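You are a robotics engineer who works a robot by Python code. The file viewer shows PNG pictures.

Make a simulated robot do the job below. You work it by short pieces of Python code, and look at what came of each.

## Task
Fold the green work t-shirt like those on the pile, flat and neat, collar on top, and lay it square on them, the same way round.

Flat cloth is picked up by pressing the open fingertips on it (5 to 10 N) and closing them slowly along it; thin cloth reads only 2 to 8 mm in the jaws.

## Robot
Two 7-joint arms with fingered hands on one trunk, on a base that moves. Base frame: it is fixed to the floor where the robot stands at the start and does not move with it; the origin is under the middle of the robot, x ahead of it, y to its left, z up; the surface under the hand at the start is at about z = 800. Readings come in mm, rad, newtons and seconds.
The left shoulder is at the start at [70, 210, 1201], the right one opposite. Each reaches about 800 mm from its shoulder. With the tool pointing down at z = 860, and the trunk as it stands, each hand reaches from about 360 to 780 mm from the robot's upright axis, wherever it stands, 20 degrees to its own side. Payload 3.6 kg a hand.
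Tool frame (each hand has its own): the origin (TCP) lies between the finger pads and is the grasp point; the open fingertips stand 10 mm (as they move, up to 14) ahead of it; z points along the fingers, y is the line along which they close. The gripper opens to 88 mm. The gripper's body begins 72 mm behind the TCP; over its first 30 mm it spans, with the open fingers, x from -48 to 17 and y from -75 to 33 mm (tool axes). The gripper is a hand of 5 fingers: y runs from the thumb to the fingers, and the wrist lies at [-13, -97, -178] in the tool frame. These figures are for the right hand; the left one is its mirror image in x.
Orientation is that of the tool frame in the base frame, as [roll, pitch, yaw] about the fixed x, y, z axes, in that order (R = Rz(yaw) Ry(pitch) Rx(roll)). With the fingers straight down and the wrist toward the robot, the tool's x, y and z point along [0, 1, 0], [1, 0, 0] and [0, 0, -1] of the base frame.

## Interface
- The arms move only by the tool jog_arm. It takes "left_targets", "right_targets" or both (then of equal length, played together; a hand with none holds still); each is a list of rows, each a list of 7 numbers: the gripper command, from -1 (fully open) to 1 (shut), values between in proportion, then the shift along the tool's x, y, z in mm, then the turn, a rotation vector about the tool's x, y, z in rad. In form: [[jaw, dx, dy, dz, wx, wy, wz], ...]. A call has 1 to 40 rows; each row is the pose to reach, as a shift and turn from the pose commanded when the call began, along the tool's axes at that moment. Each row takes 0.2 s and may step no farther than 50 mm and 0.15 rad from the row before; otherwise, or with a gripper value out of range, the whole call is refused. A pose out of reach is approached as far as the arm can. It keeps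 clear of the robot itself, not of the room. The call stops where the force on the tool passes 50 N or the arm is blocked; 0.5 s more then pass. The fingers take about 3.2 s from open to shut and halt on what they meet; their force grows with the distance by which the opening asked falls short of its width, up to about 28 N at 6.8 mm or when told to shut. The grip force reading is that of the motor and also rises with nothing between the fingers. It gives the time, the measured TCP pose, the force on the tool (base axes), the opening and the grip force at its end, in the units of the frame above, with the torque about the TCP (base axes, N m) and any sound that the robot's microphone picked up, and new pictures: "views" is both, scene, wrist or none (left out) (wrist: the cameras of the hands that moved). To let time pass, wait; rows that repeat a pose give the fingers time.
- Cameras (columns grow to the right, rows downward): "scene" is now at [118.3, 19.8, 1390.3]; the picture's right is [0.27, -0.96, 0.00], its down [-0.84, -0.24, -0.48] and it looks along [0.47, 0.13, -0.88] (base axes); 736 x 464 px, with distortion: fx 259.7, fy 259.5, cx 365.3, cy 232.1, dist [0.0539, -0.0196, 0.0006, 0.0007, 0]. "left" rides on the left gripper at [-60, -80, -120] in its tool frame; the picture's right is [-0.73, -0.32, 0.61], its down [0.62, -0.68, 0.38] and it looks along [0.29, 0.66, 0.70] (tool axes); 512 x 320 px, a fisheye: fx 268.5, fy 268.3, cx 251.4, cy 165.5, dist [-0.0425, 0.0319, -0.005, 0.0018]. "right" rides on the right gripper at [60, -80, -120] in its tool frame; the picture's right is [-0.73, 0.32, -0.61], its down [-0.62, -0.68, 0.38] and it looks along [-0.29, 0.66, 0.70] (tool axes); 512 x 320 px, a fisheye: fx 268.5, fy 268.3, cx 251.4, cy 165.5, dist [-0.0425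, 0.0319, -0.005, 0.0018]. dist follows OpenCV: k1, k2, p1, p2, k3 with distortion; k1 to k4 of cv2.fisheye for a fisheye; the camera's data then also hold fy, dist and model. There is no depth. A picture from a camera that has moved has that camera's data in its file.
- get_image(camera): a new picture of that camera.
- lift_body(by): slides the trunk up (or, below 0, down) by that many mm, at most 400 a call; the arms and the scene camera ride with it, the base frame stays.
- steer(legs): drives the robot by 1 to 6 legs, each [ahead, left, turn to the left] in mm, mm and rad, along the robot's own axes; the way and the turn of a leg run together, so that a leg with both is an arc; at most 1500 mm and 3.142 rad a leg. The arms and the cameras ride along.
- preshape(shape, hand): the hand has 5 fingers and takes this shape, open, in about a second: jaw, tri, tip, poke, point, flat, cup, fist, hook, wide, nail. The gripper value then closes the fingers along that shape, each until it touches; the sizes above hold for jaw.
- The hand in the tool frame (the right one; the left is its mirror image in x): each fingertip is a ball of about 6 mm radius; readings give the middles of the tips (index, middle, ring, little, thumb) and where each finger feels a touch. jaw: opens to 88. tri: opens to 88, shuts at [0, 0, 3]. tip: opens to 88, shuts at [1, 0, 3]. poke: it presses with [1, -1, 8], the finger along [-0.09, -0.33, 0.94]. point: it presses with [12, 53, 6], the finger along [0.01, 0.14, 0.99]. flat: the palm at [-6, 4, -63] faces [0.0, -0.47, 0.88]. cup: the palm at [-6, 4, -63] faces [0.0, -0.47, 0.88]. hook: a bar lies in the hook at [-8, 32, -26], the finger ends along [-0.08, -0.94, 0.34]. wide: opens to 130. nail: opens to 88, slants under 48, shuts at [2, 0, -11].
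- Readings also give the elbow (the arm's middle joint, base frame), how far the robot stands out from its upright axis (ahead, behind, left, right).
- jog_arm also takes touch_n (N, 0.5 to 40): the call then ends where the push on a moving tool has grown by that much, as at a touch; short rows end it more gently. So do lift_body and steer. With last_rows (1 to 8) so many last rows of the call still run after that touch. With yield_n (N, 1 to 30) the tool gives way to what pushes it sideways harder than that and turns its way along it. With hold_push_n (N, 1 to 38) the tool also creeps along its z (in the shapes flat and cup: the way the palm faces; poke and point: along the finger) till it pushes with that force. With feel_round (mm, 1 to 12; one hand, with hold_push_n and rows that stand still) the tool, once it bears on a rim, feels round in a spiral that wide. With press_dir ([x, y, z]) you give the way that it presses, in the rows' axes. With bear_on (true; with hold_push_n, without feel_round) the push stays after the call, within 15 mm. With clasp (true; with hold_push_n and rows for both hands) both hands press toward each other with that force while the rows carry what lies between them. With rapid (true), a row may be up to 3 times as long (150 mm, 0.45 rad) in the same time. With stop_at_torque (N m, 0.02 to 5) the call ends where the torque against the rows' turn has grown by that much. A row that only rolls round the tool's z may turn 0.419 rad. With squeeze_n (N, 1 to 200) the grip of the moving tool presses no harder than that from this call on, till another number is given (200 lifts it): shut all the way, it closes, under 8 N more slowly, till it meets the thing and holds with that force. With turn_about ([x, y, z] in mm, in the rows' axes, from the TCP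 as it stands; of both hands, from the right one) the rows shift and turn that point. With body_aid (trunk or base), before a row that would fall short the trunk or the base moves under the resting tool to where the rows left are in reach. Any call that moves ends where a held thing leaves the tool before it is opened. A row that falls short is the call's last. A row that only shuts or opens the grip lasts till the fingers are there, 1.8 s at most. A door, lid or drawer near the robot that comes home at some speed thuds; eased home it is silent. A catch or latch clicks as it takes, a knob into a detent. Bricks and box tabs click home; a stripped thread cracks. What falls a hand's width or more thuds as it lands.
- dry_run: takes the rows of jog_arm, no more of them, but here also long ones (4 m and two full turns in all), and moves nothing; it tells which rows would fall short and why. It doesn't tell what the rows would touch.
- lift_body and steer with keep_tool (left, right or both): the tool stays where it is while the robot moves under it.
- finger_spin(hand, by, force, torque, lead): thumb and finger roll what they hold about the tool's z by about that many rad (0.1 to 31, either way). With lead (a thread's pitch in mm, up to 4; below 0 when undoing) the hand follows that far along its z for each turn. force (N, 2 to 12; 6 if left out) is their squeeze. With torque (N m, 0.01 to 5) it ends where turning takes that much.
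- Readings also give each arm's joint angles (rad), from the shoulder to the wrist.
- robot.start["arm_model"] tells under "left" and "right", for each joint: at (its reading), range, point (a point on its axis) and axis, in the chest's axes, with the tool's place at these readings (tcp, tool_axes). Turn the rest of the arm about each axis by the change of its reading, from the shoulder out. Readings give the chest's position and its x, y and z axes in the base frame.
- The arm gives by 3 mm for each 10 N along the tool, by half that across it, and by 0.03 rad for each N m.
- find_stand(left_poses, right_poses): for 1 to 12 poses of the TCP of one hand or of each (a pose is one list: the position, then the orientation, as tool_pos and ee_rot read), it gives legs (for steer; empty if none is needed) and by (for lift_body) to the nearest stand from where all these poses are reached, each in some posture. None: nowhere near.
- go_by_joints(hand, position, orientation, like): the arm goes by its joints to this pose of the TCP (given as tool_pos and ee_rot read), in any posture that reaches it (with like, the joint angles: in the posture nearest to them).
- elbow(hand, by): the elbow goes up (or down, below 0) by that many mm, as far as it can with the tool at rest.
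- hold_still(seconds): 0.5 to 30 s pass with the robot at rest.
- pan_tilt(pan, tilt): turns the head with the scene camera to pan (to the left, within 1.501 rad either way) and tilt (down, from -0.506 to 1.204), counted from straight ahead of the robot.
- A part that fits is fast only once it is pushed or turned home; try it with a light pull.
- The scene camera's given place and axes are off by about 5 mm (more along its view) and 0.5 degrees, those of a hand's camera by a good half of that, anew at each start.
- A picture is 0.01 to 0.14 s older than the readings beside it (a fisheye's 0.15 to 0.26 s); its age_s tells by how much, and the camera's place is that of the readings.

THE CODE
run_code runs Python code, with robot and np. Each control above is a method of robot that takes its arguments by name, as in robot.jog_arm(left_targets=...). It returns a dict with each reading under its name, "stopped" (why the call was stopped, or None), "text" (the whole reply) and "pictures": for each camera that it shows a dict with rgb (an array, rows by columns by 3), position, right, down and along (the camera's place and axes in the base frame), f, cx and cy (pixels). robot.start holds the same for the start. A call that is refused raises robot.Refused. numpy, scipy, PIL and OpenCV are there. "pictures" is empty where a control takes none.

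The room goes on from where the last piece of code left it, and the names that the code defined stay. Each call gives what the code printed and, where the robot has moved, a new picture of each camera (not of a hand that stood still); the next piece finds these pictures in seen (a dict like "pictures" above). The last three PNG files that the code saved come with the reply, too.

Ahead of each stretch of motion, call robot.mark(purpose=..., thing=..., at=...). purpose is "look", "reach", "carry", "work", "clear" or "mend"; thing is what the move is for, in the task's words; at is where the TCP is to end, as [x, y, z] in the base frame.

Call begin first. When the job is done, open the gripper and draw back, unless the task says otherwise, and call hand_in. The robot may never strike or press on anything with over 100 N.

Request:
begin()

```text
The code runs in /workdir/runs/start0.
t: 0.0
left_tool_pos: [403.2, 273.0, 1068.0]
left_ee_rot: [3.142, 0.002, 1.573]
left_contact_force: [0.0, 0.0, 0.0]
left_wrist_torque: [0.0, 0.0, 0.0]
left_width: 87.8
left_grip_force: 0.1
left_shape: jaw
left_fingertips: [[-5.5, 49.3, 1.9], [9.3, 50.7, 2.8], [23.6, 50.1, -0.2], [36.0, 48.5, -16.0], [0.6, -49.9, 1.2]]
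left_joint angles: [1.044, 1.454, -0.82, 2.482, 1.168, -1.408, 1.016]
left_elbow: [129.0, 512.0, 1189.0]
right_tool_pos: [580.7, -35.6, 1076.1]
right_ee_rot: [3.142, 0.0, 1.567]
right_contact_force: [0.0, 0.0, 0.0]
right_wrist_torque: [0.0, 0.0, 0.0]
right_width: 87.8
right_grip_force: 0.0
right_shape: jaw
right_fingertips: [[4.9, 48.6, 2.3], [-8.9, 49.7, 2.9], [-23.3, 49.8, 0.3], [-36.3, 47.9, -16.0], [-0.3, -50.4, 1.2]]
right_joint angles: [1.96, 0.398, -1.904, 1.67, 1.269, -1.176, 1.377]
right_elbow: [345.0, -304.0, 1303.0]
trunk travel left (down, up): [-736.0, 204.0]
robot x, y, heading: [-2.2, -2.9, -0.001]
stands out: [640.0, 270.0, 580.0, 370.0]
chest position: [3.0, 1.2, 1200.5]
chest axes: [[1.0, 0.0, -0.0025], [0.0, 1.0, -0.001], [0.0025, 0.001, 1.0]]
head pan, tilt: [0.276, 1.063]
at 0 s; pictures: scene, right, left
```

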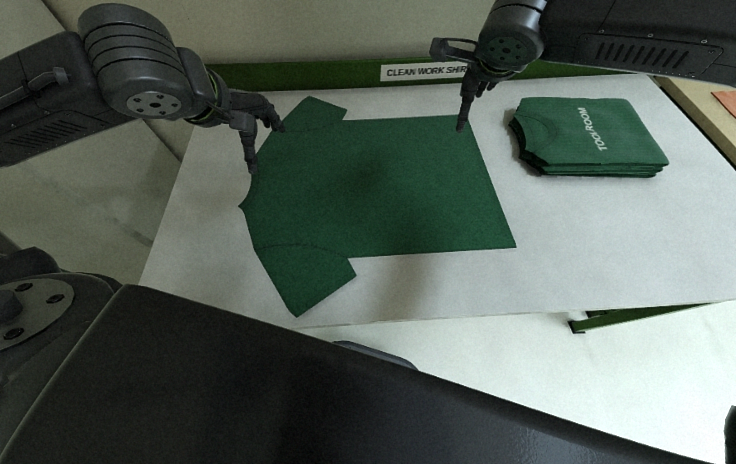

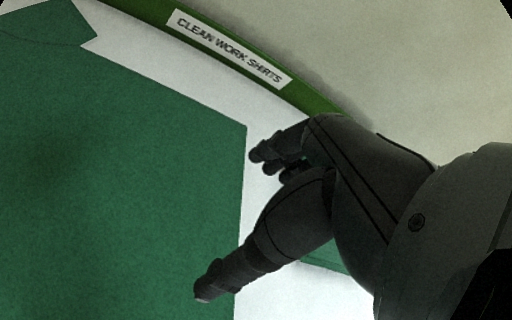

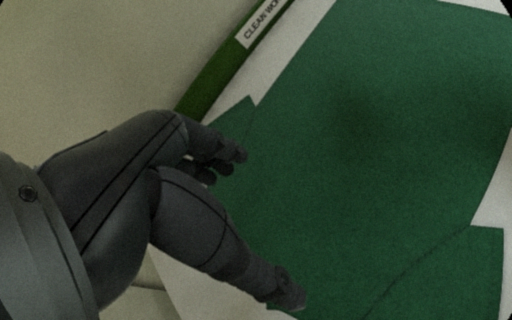

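```python
import cv2, json
from PIL import Image
S=robot.start
print(S.keys())
for k,p in S['pictures'].items():
    print(k,{a:(b if a!='rgb' else b.shape) for a,b in p.items()})
print(S['arm_model'])
im=S['pictures']['scene']['rgb']
Image.fromarray(im).resize((736*2,464*2),Image.LANCZOS).save('s2.png')
Image.fromarray(im[70:200,480:700]).resize((220*6,130*6),Image.LANCZOS).save('pile.png')
```

```text
dict_keys(['stopped', 'text', 't', 'left_tool_pos', 'left_ee_rot', 'left_contact_force', 'left_wrist_torque', 'left_width', 'left_grip_force', 'left_shape', 'left_fingertips', 'left_joint angles', 'left_elbow', 'right_tool_pos', 'right_ee_rot', 'right_contact_force', 'right_wrist_torque', 'right_width', 'right_grip_force', 'right_shape', 'right_fingertips', 'right_joint angles', 'right_elbow', 'trunk travel left (down, up)', 'robot x, y, heading', 'stands out', 'chest position', 'chest axes', 'head pan, tilt', 'pictures', 'arm_model'])
scene {'position': array([ 118.3,   19.8, 1390.3]), 'right': array([ 2.722e-01, -9.622e-01,  3.000e-04]), 'down': array([-0.8423, -0.2385, -0.4834]), 'along': array([ 0.4652,  0.1313, -0.8754]), 'f': 259.7, 'cx': 365.3, 'cy': 232.1, 'fy': 259.5, 'dist': array([ 0.0539, -0.0196,  0.0006,  0.0007,  0.    ]), 'model': 'radial', 'age_s': 0.033, 'rgb': (464, 736, 3)}
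right {'position': array([ 500.3,   23.5, 1195.9]), 'right': array([ 0.32  , -0.7274,  0.6069]), 'down': array([-0.6846, -0.6204, -0.3826]), 'along': array([ 0.6549, -0.2931, -0.6965]), 'f': 268.5, 'cx': 251.4, 'cy': 165.5, 'fy': 268.3, 'dist': array([-0.0425,  0.0319, -0.005 ,  0.0018]), 'model': 'fisheye', 'age_s': 0.219, 'rgb': (320, 512, 3)}
left {'position': array([ 323.3,  214.3, 1188.2]), 'right': array([-0.3234, -0.7271, -0.6057]), 'down': array([-0.682 ,  0.6228, -0.3834]), 'along': array([ 0.656 ,  0.2891, -0.6973]), 'f': 268.5, 'cx': 251.4, 'cy': 165.5, 'fy': 268.3, 'dist': array([-0.0425,  0.0319, -0.005 ,  0.0018]), 'model': 'fisheye', 'age_s': 0.223, 'rgb': (320, 512, 3)}
{'left': {'at': [1.04441, 1.45368, -0.81943, 2.48238, 1.16745, -1.40796, 1.01561], 'range': [[-1.15192, 2.96706], [-0.40143, 2.56563], [-2.56563, 2.56563], [0.03491, 2.51327], [-2.86234, 2.86234], [-1.41372, 1.41372], [-3.00197, 3.00197]], 'point': [[67.0, 141.1, 0.5], [67.0, 209.0, 0.5], [76.3, 300.5, -4.8], [126.2, 511.2, -10.5], [198.3, 448.9, 11.0], [300.1, 283.1, 47.6], [333.3, 283.2, 3.8]], 'axis': [[0.0, -1.0, -0.001], [0.5003, -0.0009, 0.8659], [-0.1012, -0.9932, 0.0574], [0.2214, -0.0788, -0.972], [-0.5141, 0.8376, -0.1849], [-0.6753, -0.5281, -0.5148], [-0.6052, -0.0021, 0.7961]], 'slides': [False, False, False, False, False, False, False], 'tcp': [397.7, 270.8, -129.8], 'tool_axes': [[-0.0023, 1.0, 0.001], [1.0, 0.0023, 0.0043], [0.0043, 0.001, -1.0]]}, 'right': {'at': [1.96053, 0.39881, -1.90468, 1.67045, 1.26851, -1.17635, 1.37654], 'range': [[-1.15192, 2.96706], [-0.40143, 2.56563], [-2.56563, 2.56563], [0.03491, 2.51327], [-2.86234, 2.86234], [-1.41372, 1.41372], [-3.00197, 3.00197]], 'point': [[67.0, -143.6, 0.2], [67.0, -211.5, 0.1], [145.3, -247.3, 32.5], [341.7, -305.4,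 103.3], [402.9, -229.8, 94.8], [477.6, -50.5, 56.0], [510.9, -50.5, 12.2]], 'axis': [[0.0, -1.0, -0.001], [0.3822, 0.001, -0.9241], [0.8516, -0.3886, 0.3518], [-0.2436, 0.301, 0.922], [0.3772, 0.9052, -0.1959], [0.7805, -0.1968, 0.5934], [0.6052, 0.0001, -0.7961]], 'slides': [False, False, False, False, False, False, False], 'tcp': [575.2, -37.8, -121.4], 'tool_axes': [[0.0029, 1.0, 0.0024], [1.0, -0.0029, 0.0043], [0.0043, 0.0024, -1.0]]}}
at 0 s; pictures: s2.png, pile.png
```

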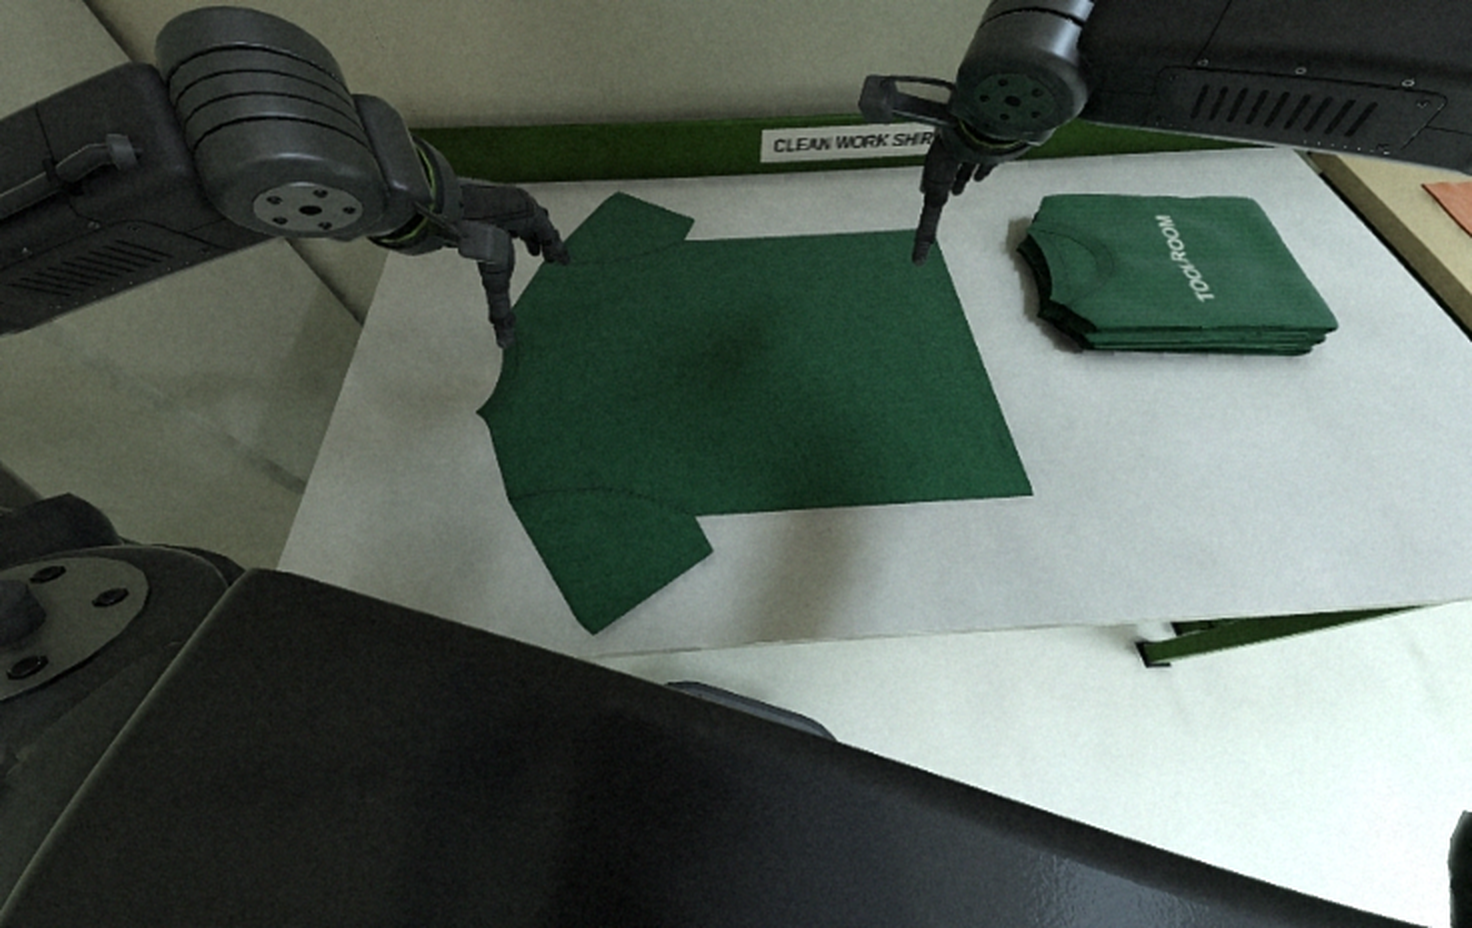

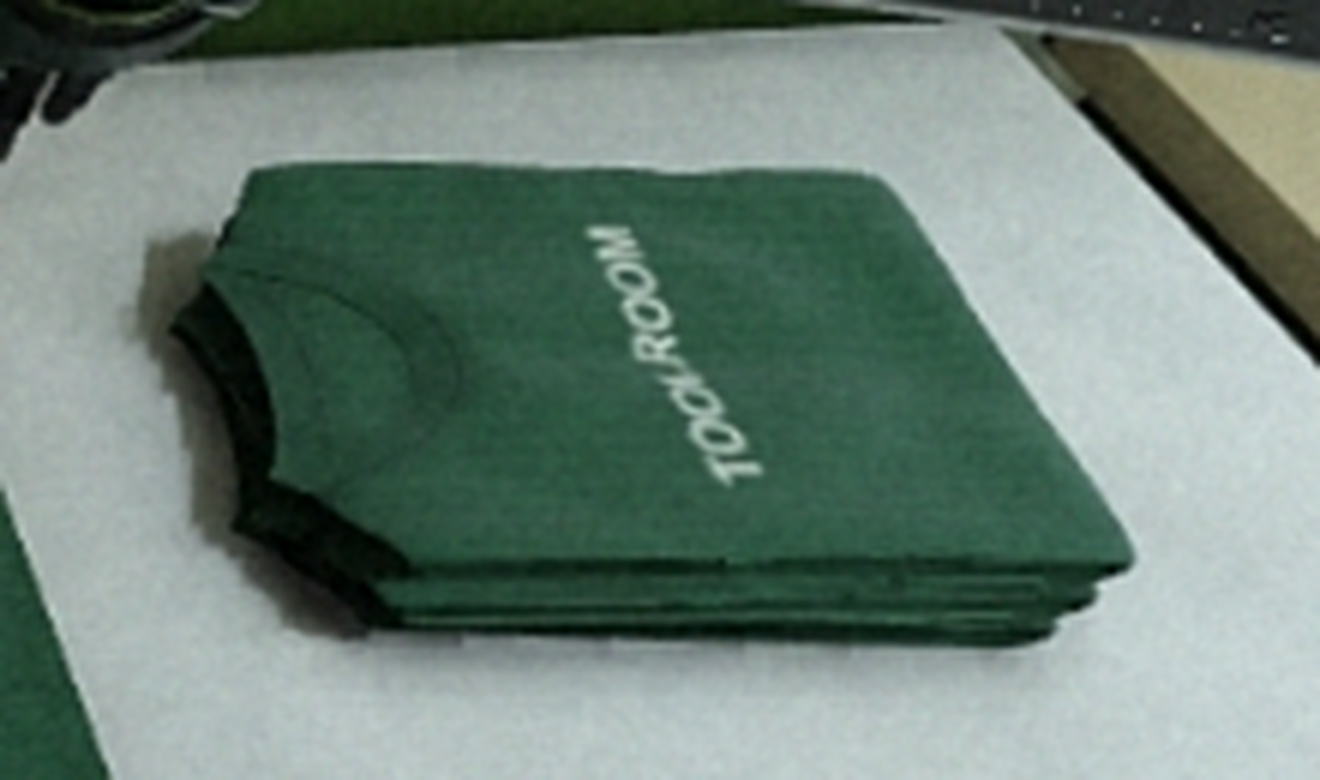

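```python
from scipy.spatial.transform import Rotation as Rot
def Kmat(p): return np.array([[p['f'],0,p['cx']],[0,p.get('fy',p['f']),p['cy']],[0,0,1.]])
def Rcam(p): return np.array([p['right'],p['down'],p['along']])
def proj(p,P):
    P=np.asarray(P,float).reshape(-1,3)
    Q=(P-p['position'])@Rcam(p).T
    d=np.asarray(p['dist'],float)
    if p['model']=='fisheye':
        r=np.hypot(Q[:,0],Q[:,1]); th=np.arctan2(r,Q[:,2])
        thd=th*(1+d[0]*th**2+d[1]*th**4+d[2]*th**6+d[3]*th**8)
        x=Q[:,0]/np.maximum(r,1e-9)*thd; y=Q[:,1]/np.maximum(r,1e-9)*thd
        bad=th>1.5
    else:
        z=np.maximum(Q[:,2],1e-6)
        a=Q[:,0]/z;b=Q[:,1]/z;r2=a*a+b*b
        k=1+d[0]*r2+d[1]*r2**2+d[4]*r2**3
        x=a*k+2*d[2]*a*b+d[3]*(r2+2*a*a); y=b*k+d[2]*(r2+2*b*b)+2*d[3]*a*b
        bad=(Q[:,2]<=0)|(r2>3.6)
    uv=np.stack([x*p['f']+p['cx'],y*p['fy']+p['cy']],1)
    uv[bad]=-1e4
    return uv
def ray(p,uv):
    uv=np.asarray(uv,float).reshape(-1,1,2)
    if p['model']=='fisheye':
        n=cv2.fisheye.undistortPoints(uv,Kmat(p),np.asarray(p['dist'],float)[:4]).reshape(-1,2)
    else:
        n=cv2.undistortPointsIter(uv,Kmat(p),np.asarray(p['dist'],float),None,None,(cv2.TERM_CRITERIA_COUNT,100,0)).reshape(-1,2)
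    d=np.c_[n,np.ones(len(n))]@Rcam(p)
    return d/np.linalg.norm(d,axis=1,keepdims=True)
def bp(p,uv,z=800):
    d=ray(p,uv); t=(z-p['position'][2])/d[:,2]
    return p['position']+d*t[:,None]
def tri(obs):
    A=np.zeros((3,3));b=np.zeros(3)
    for p,uv in obs:
        d=ray(p,uv)[0];M=np.eye(3)-np.outer(d,d);A+=M;b+=M@p['position']
    X=np.linalg.solve(A,b)
    return X,[np.round(proj(p,X)[0]-uv,1) for p,uv in obs]
def ortho(p,z=800,xr=(100,1100),yr=(-900,700),s=1.0,grid=100,gain=1.0,name=None):
    xs=np.arange(xr[1],xr[0],-1/s); ys=np.arange(yr[1],yr[0],-1/s)
    Y,X=np.meshgrid(ys,xs)
    uv=proj(p,np.stack([X.ravel(),Y.ravel(),np.full(X.size,z)],1)).astype(np.float32)
    o=cv2.remap(p['rgb'],uv[:,0].reshape(X.shape),uv[:,1].reshape(X.shape),cv2.INTER_CUBIC)
    o=np.clip(o.astype(float)*gain,0,255).astype(np.uint8)
    if grid:
        ov=o.copy()
        for x in range(int(np.ceil(xr[0]/grid))*grid,xr[1]+1,grid):
            r=int(round((xr[1]-x)*s)); cv2.line(ov,(0,r),(o.shape[1],r),(255,255,0),1)
        for y in range(int(np.ceil(yr[0]/grid))*grid,yr[1]+1,grid):
            c=int(round((yr[1]-y)*s)); cv2.line(ov,(c,0),(c,o.shape[0]),(255,255,0),1)
        o=cv2.addWeighted(o,0.72,ov,0.28,0)
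        for x in range(int(np.ceil(xr[0]/grid))*grid,xr[1]+1,grid):
            r=int(round((xr[1]-x)*s)); cv2.putText(o,str(x),(2,r-2),0,0.45,(255,60,60),1)
        for y in range(int(np.ceil(yr[0]/grid))*grid,yr[1]+1,grid):
            c=int(round((yr[1]-y)*s)); cv2.putText(o,str(y),(c+2,12),0,0.45,(255,60,60),1)
    if name: Image.fromarray(o).save(name)
    return o
P0=S['pictures']
ortho(P0['scene'],name='o_s.png',gain=1.3)
ortho(P0['right'],name='o_r.png',gain=1.3)
ortho(P0['left'],name='o_l.png',gain=1.6);
```

```text
at 0 s; pictures: o_s.png, o_r.png, o_l.png
```

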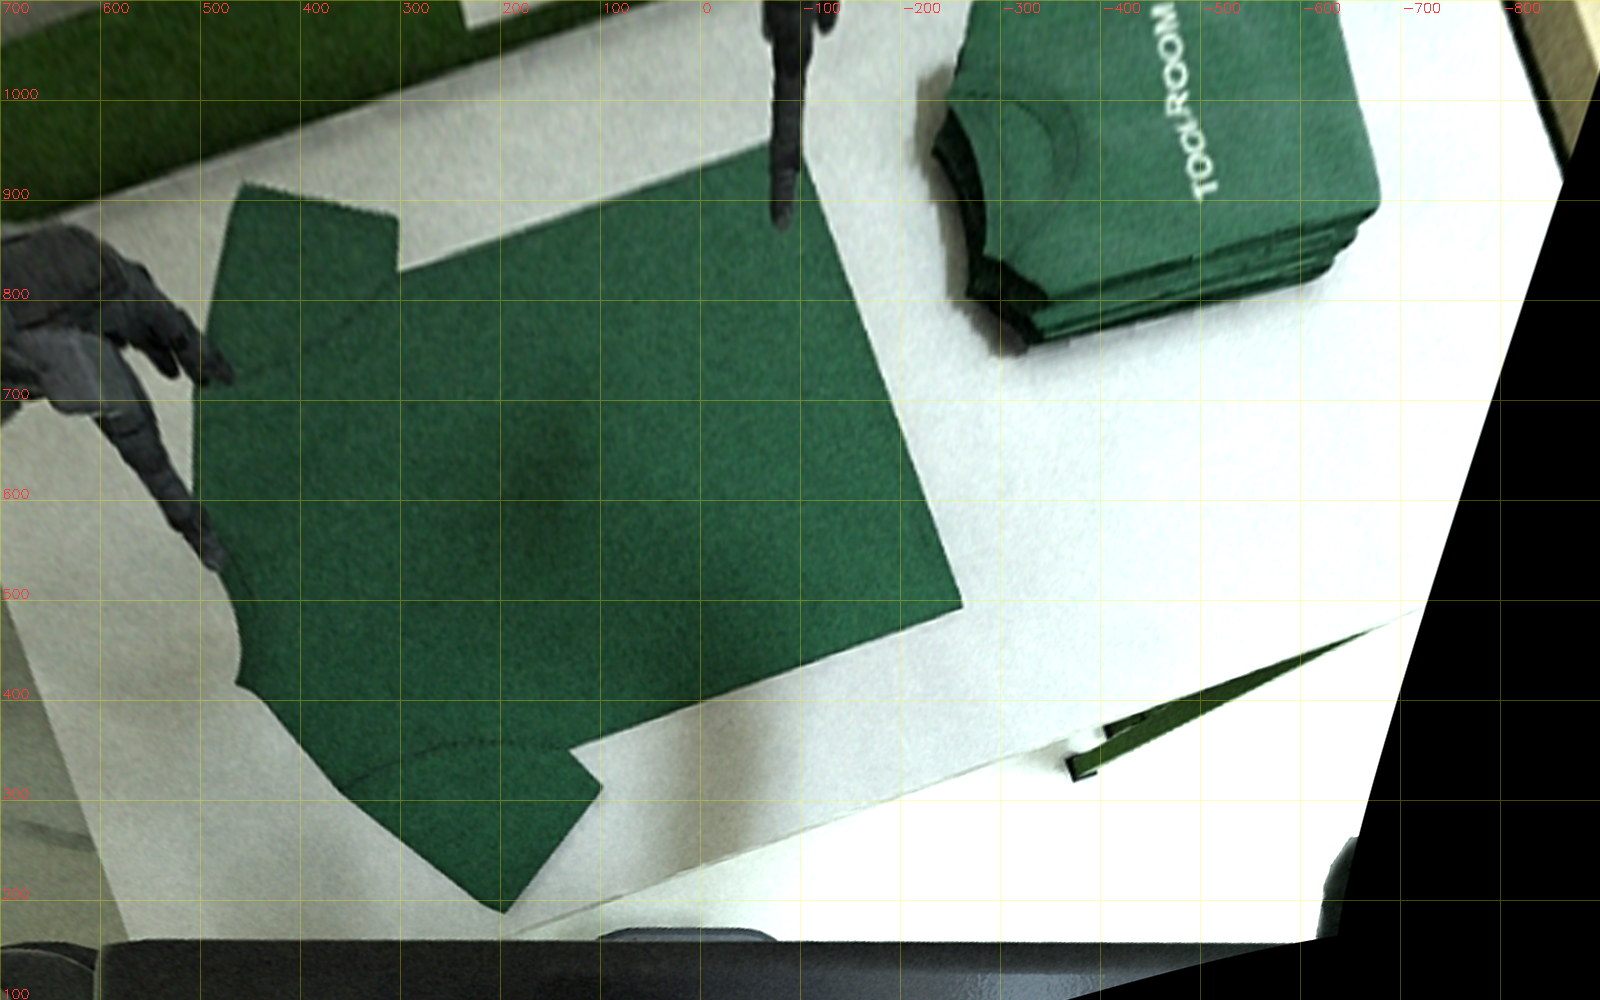

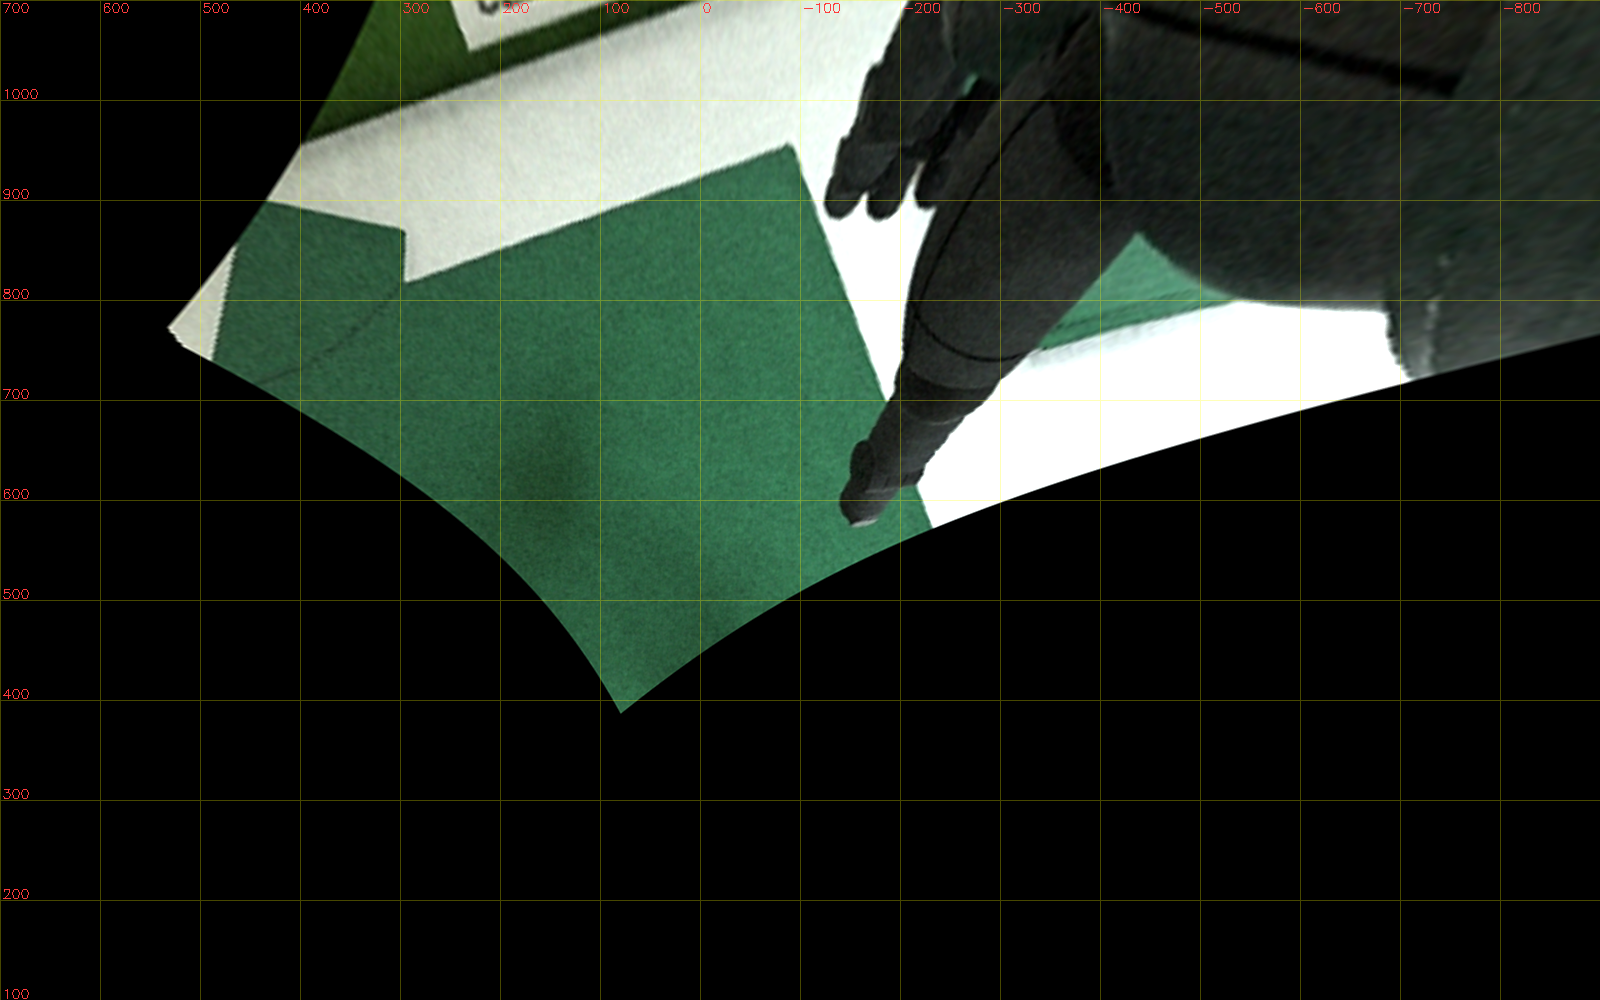

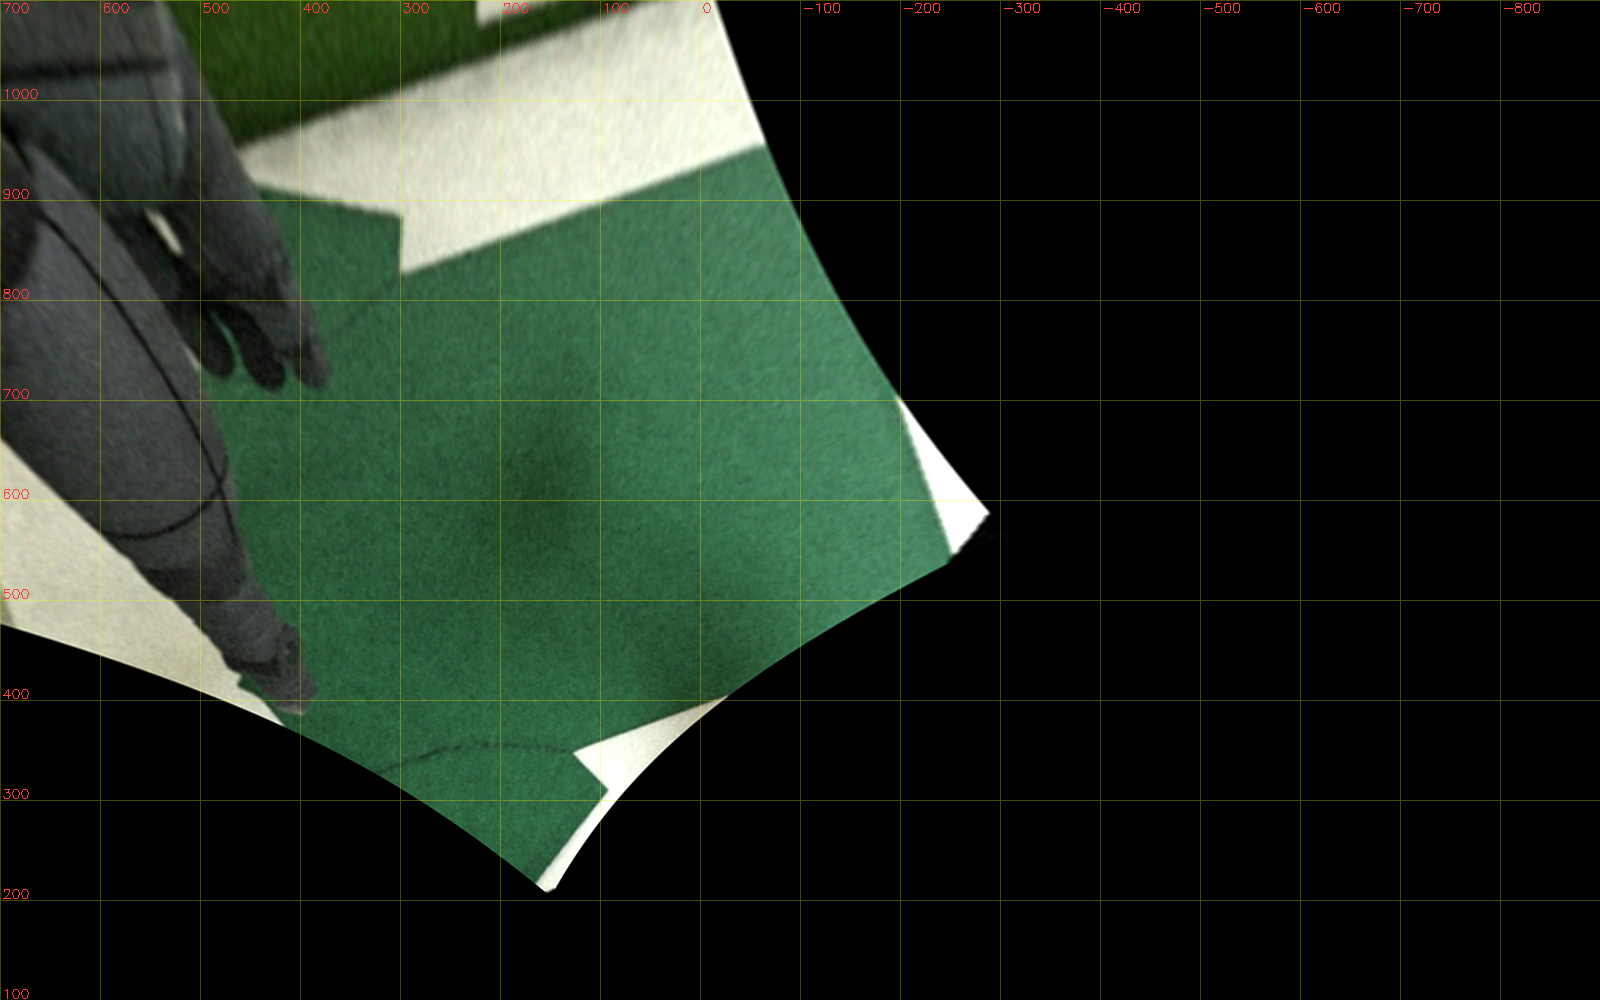

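```python
TH=np.radians(19.5)
def setTH(t):
    global TH,U,V
    TH=t;U=np.array([np.cos(t),np.sin(t),0]);V=np.array([-np.sin(t),np.cos(t),0])
setTH(TH)
def T2B(u,v,z): return U*u+V*v+np.array([0,0,z])
def B2T(P):
    P=np.asarray(P,float); return np.stack([P@U,P@V,P[...,2]],-1)
def orthoT(p,z=800,ur=(150,1100),vr=(-1100,550),s=1.0,grid=100,gain=1.0,name=None,gam=1.0,pts=None):
    us=np.arange(ur[1],ur[0],-1/s); vs=np.arange(vr[1],vr[0],-1/s)
    Vv,Uu=np.meshgrid(vs,us)
    P=Uu.ravel()[:,None]*U+Vv.ravel()[:,None]*V+np.array([0,0,z])
    uv=proj(p,P).astype(np.float32)
    o=cv2.remap(p['rgb'],uv[:,0].reshape(Uu.shape),uv[:,1].reshape(Uu.shape),cv2.INTER_CUBIC)
    o=np.clip(255*(o.astype(float)*gain/255)**gam,0,255).astype(np.uint8)
    if grid:
        ov=o.copy()
        for x in range(int(np.ceil(ur[0]/grid))*grid,ur[1]+1,grid):
            r=int(round((ur[1]-x)*s)); cv2.line(ov,(0,r),(o.shape[1],r),(255,255,0),1)
        for y in range(int(np.ceil(vr[0]/grid))*grid,vr[1]+1,grid):
            c=int(round((vr[1]-y)*s)); cv2.line(ov,(c,0),(c,o.shape[0]),(255,255,0),1)
        o=cv2.addWeighted(o,0.75,ov,0.25,0)
        for x in range(int(np.ceil(ur[0]/grid))*grid,ur[1]+1,grid):
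            r=int(round((ur[1]-x)*s)); cv2.putText(o,str(x),(2,r-2),0,0.45,(255,40,40),1)
        for y in range(int(np.ceil(vr[0]/grid))*grid,vr[1]+1,grid):
            c=int(round((vr[1]-y)*s)); cv2.putText(o,str(y),(c+2,12),0,0.45,(255,40,40),1)
    if pts is not None:
        for q in pts:
            cv2.circle(o,(int((vr[1]-q[1])*s),int((ur[1]-q[0])*s)),4,(255,0,255),1)
    if name: Image.fromarray(o).save(name)
    return o
def crop(p,x0,y0,x1,y1,k=5,name='c.png',gam=1.0,gain=1.0):
    a=p['rgb'][y0:y1,x0:x1].astype(float)
    a=np.clip(255*(a*gain/255)**gam,0,255).astype(np.uint8)
    a=cv2.resize(a,None,fx=k,fy=k,interpolation=cv2.INTER_CUBIC)
    for x in range((x0+19)//20*20,x1,20):
        cv2.line(a,(int((x-x0+.5)*k),0),(int((x-x0+.5)*k),8),(255,0,0),1);cv2.putText(a,str(x),(int((x-x0+.5)*k)+2,20),0,0.4,(255,0,0),1)
    for y in range((y0+19)//20*20,y1,20):
        cv2.line(a,(0,int((y-y0+.5)*k)),(8,int((y-y0+.5)*k)),(255,0,0),1);cv2.putText(a,str(y),(10,int((y-y0+.5)*k)+4),0,0.4,(255,0,0),1)
    Image.fromarray(a).save(name)
def avg_image(cam,n=6):
    ps=[robot.get_image(camera=cam) for i in range(n)]
    ps=[q['pictures'][cam] if 'pictures' in q else q for q in ps]
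    p=dict(ps[0]); p['rgb']=np.mean([q['rgb'].astype(float) for q in ps],0).round().astype(np.uint8)
    return p
A0=avg_image('scene',8)
orthoT(A0,name='o_s.png',gam=0.75)
orthoT(A0,z=855,ur=(520,980),vr=(-950,-450),s=2.5,grid=50,name='o_p.png',gam=0.75)
crop(A0,495,85,685,190,7,'c.png',gam=0.6)
print(B2T(bp(A0,[[578,330],[588,316]],0)))
```

```text
[[  266.00992132 -1082.1459501      0.        ]
 [  328.56337389 -1162.24259101     0.        ]]
at 0 s; pictures: o_s.png, o_p.png, c.png
```

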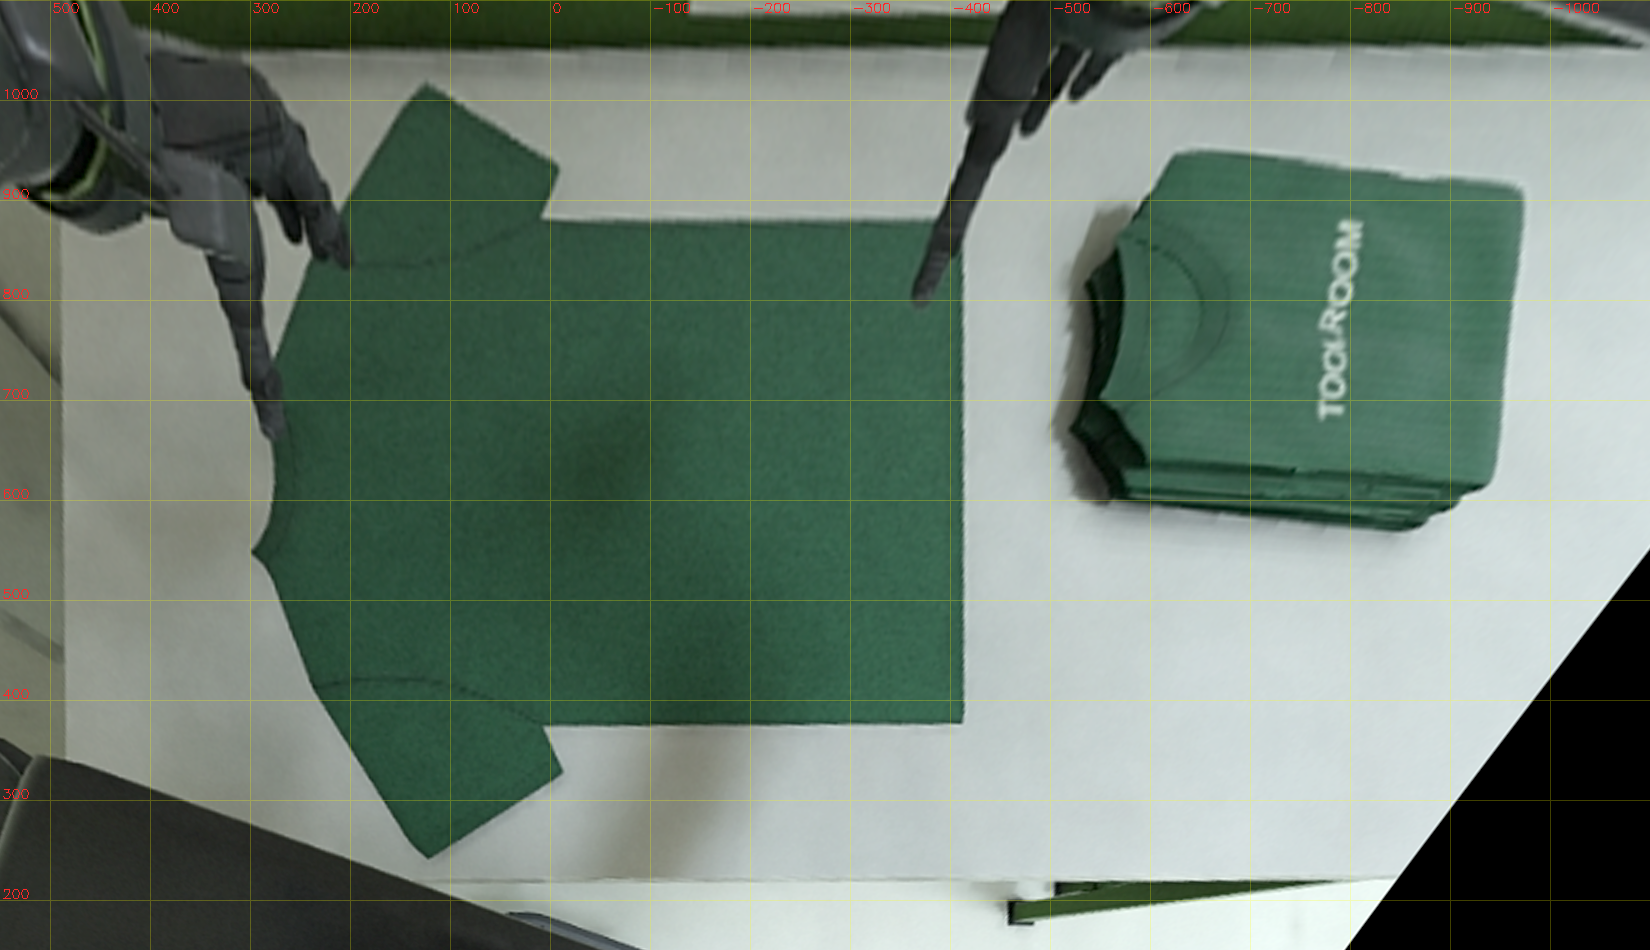

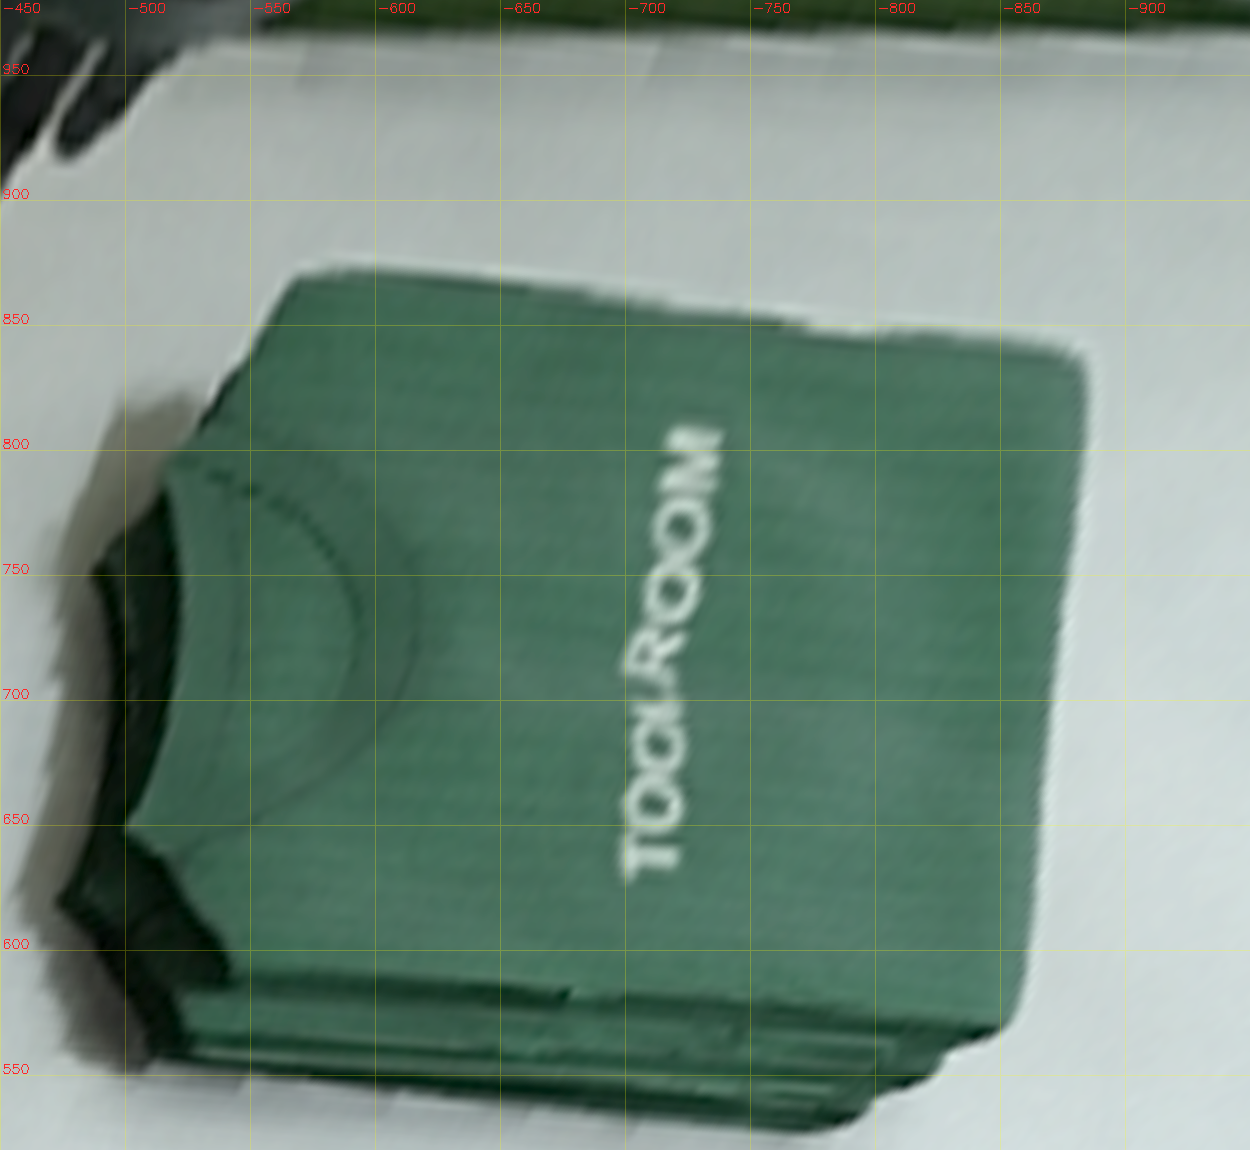

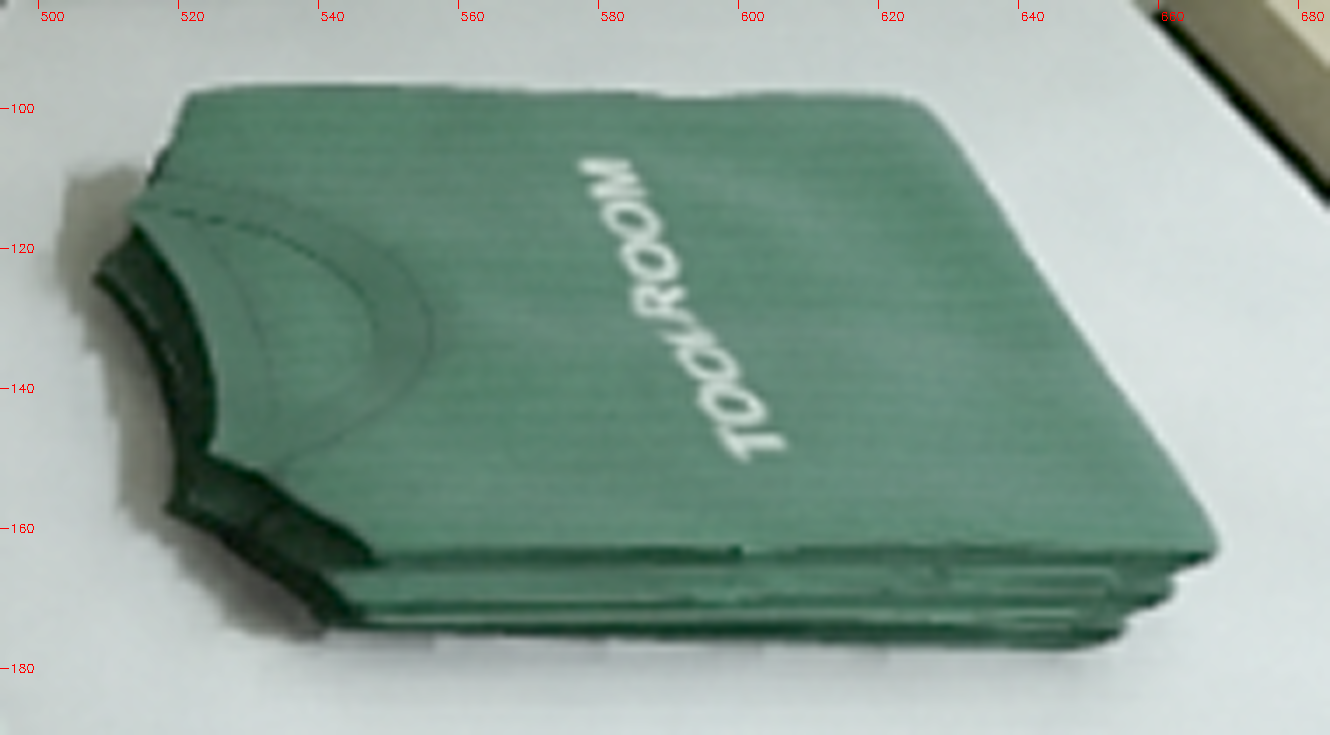

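```python
from scipy.optimize import least_squares
AM=S['arm_model']
def fk(hand,q,full=False):
    m=AM[hand];R=np.eye(3);t=np.zeros(3);pts=[]
    for i in range(7):
        a=np.array(m['axis'][i]);a=a/np.linalg.norm(a);p=np.array(m['point'][i])
        pts.append(R@p+t)
        Ri=Rot.from_rotvec(a*(q[i]-m['at'][i])).as_matrix()
        t=R@(p-Ri@p)+t;R=R@Ri
    P=R@np.array(m['tcp'])+t;Rt=R@np.array(m['tool_axes']).T
    return (P,Rt,pts) if full else (P,Rt)
def ik(hand,P,Rt,q0=None,marg=0.05):
    m=AM[hand];lo=np.array(m['range'])[:,0]+marg;hi=np.array(m['range'])[:,1]-marg
    if q0 is None:q0=np.array([1.2,0.7,-1.2,1.4,1.2,-0.8,1.2])
    q0=np.clip(q0,lo+1e-3,hi-1e-3)
    def f(q):
        p,R=fk(hand,q)
        return np.r_[(p-P),200*Rot.from_matrix(Rt.T@R).as_rotvec(),0.3*(q-q0)]
    s=least_squares(f,q0,bounds=(lo,hi),max_nfev=60)
    return s.x,np.linalg.norm(s.fun[:6])
RD=np.array([[0,1,0],[1,0,0],[0,0,-1.]]).T   # fingers down, wrist toward robot
def Rz(a): return Rot.from_euler('z',a).as_matrix()
for dz in (0,-120):
    print('trunk',dz)
    for y in (0,120,240,360):
        s=''
        for x in range(240,820,40):
            q,e=ik('left',np.array([x,y,810-1200.5-dz]),RD)
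            s+=' %4d'%x if e<2 else '    .'
        print(y,s)
import inspect
print([a for a in dir(robot) if not a.startswith('_')])
r=robot.dry_run(left_targets=[[-1,0,-60,258,0,0,0]],right_targets=[[-1,-200,0,266,0,0,0]])
print(r)
```

```text
trunk 0
0   240  280  320  360  400  440  480  520  560  600  640  680    .    .    .
120     .  280  320  360  400  440  480  520  560  600  640  680  720    .    .
240     .    .  320  360  400  440  480  520  560  600  640  680  720    .    .
360   240  280  320  360  400  440  480  520  560  600  640  680    .    .    .
trunk -120
0     .    .  320  360  400  440  480  520  560  600  640  680  720    .    .
120     .    .    .    .  400  440  480  520  560  600  640  680  720    .    .
240     .    .    .    .  400  440  480  520  560  600  640  680  720    .    .
360     .    .    .  360  400  440  480  520  560  600  640  680  720    .    .
['Refused', 'start']
{'stopped': None, 'text': 'left hand would fall short: row 1 (row 1: joint 4 at its end (1 is at the shoulder); short by 228.0 mm and 0.0 rad; another posture of the arm reaches the last pose; with body_aid the robot looks for a place from which the rows are in reach)\nleft fingertips at the last pose, as now bent (base frame): [[391.0, 267.0, 809.0], [392.0, 281.0, 808.0], [392.0, 295.0, 811.0], [390.0, 308.0, 827.0], [292.0, 272.0, 810.0]]\nright fingertips at the last pose, as now bent (base frame): [[628.0, -231.0, 809.0], [629.0, -245.0, 808.0], [629.0, -259.0, 811.0], [627.0, -273.0, 826.0], [529.0, -236.0, 810.0]]', 'left hand would fall short': 'row 1 (row 1: joint 4 at its end (1 is at the shoulder); short by 228.0 mm and 0.0 rad; another posture of the arm reaches the last pose; with body_aid the robot looks for a place from which the rows are in reach)',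 'left fingertips at the last pose, as now bent (base frame)': [[391.0, 267.0, 809.0], [392.0, 281.0, 808.0], [392.0, 295.0, 811.0], [390.0, 308.0, 827.0], [292.0, 272.0, 810.0]], 'right fingertips at the last pose, as now bent (base frame)': [[628.0, -231.0, 809.0], [629.0, -245.0, 808.0], [629.0, -259.0, 811.0], [627.0, -273.0, 826.0], [529.0, -236.0, 810.0]], 'pictures': {}}
at 0 s; pictures: scene
```

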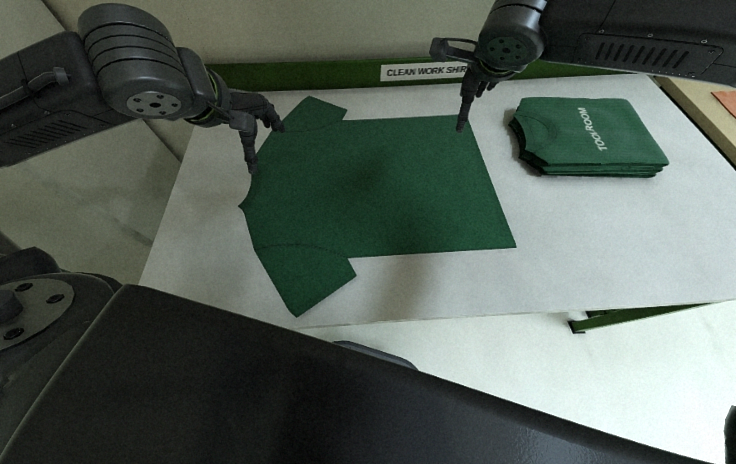

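```python
ST=dict(S)
def upd(r):
    for k,v in r.items():
        if k not in('pictures',): ST[k]=v
    return r
def pose(h):
    return np.array(ST[h+'_tool_pos'],float),Rot.from_euler('xyz',ST[h+'_ee_rot']).as_matrix()
def show(r=None):
    if r is not None and r.get('stopped'): print('STOPPED',r['stopped'])
    for h in('left','right'):
        p,R=pose(h)
        print(h,'T',B2T(p).round(1),'rot',ST[h+'_ee_rot'],'F',ST[h+'_contact_force'],'w',ST[h+'_width'],'g',ST[h+'_grip_force'],'q',ST[h+'_joint angles'])
    x,y,a=ST['robot x, y, heading']
    print('robot T',B2T([x,y,0])[:2].round(1),'head',round(np.degrees(a-TH),1),'chest',ST['chest position'],'t',ST['t'])
def leg_to(u,v,hd):
    x,y,a=ST['robot x, y, heading']
    d=Rz(-a)@(T2B(u,v,0)-np.array([x,y,0])); t=TH+np.radians(hd)-a
    if abs(t)>1e-4:
        M=np.array([[np.sin(t),-(1-np.cos(t))],[1-np.cos(t),np.sin(t)]])/t
        w=np.linalg.solve(M,d[:2])
    else:w=d[:2]
    return [float(w[0]),float(w[1]),float(t)]
robot.mark(purpose='reach',thing='near sleeve and hem of the green t-shirt',at=T2B(290,105,810).tolist())
L=leg_to(-215,-140,0);print(L)
r=upd(robot.steer(legs=[L]));show(r)
r=upd(robot.pan_tilt(pan=-0.05,tilt=0.95))
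A1=avg_image('scene',8)
orthoT(A1,name='o_s.png',gam=0.75);
```

```text
[-186.34363398742528, -172.83301838419004, 0.34133920413889424]
left T [ 195.4  135.2 1067.4] rot [-3.14, 0.002, 1.913] F [-0.2, 0.2, 0.2] w 87.8 g 0.1 q [1.044, 1.454, -0.82, 2.48, 1.168, -1.407, 1.014]
right T [ 372.6 -173.2 1075.8] rot [-3.14, 0.002, 1.909] F [0.0, 0.4, -0.5] w 87.8 g 0.0 q [1.96, 0.398, -1.904, 1.67, 1.271, -1.178, 1.375]
robot T [-206.6 -134.3] head -0.1 chest [-147.5, -197.2, 1200.5] t 2.6
at 4 s; pictures: scene, right, left, o_s.png
```

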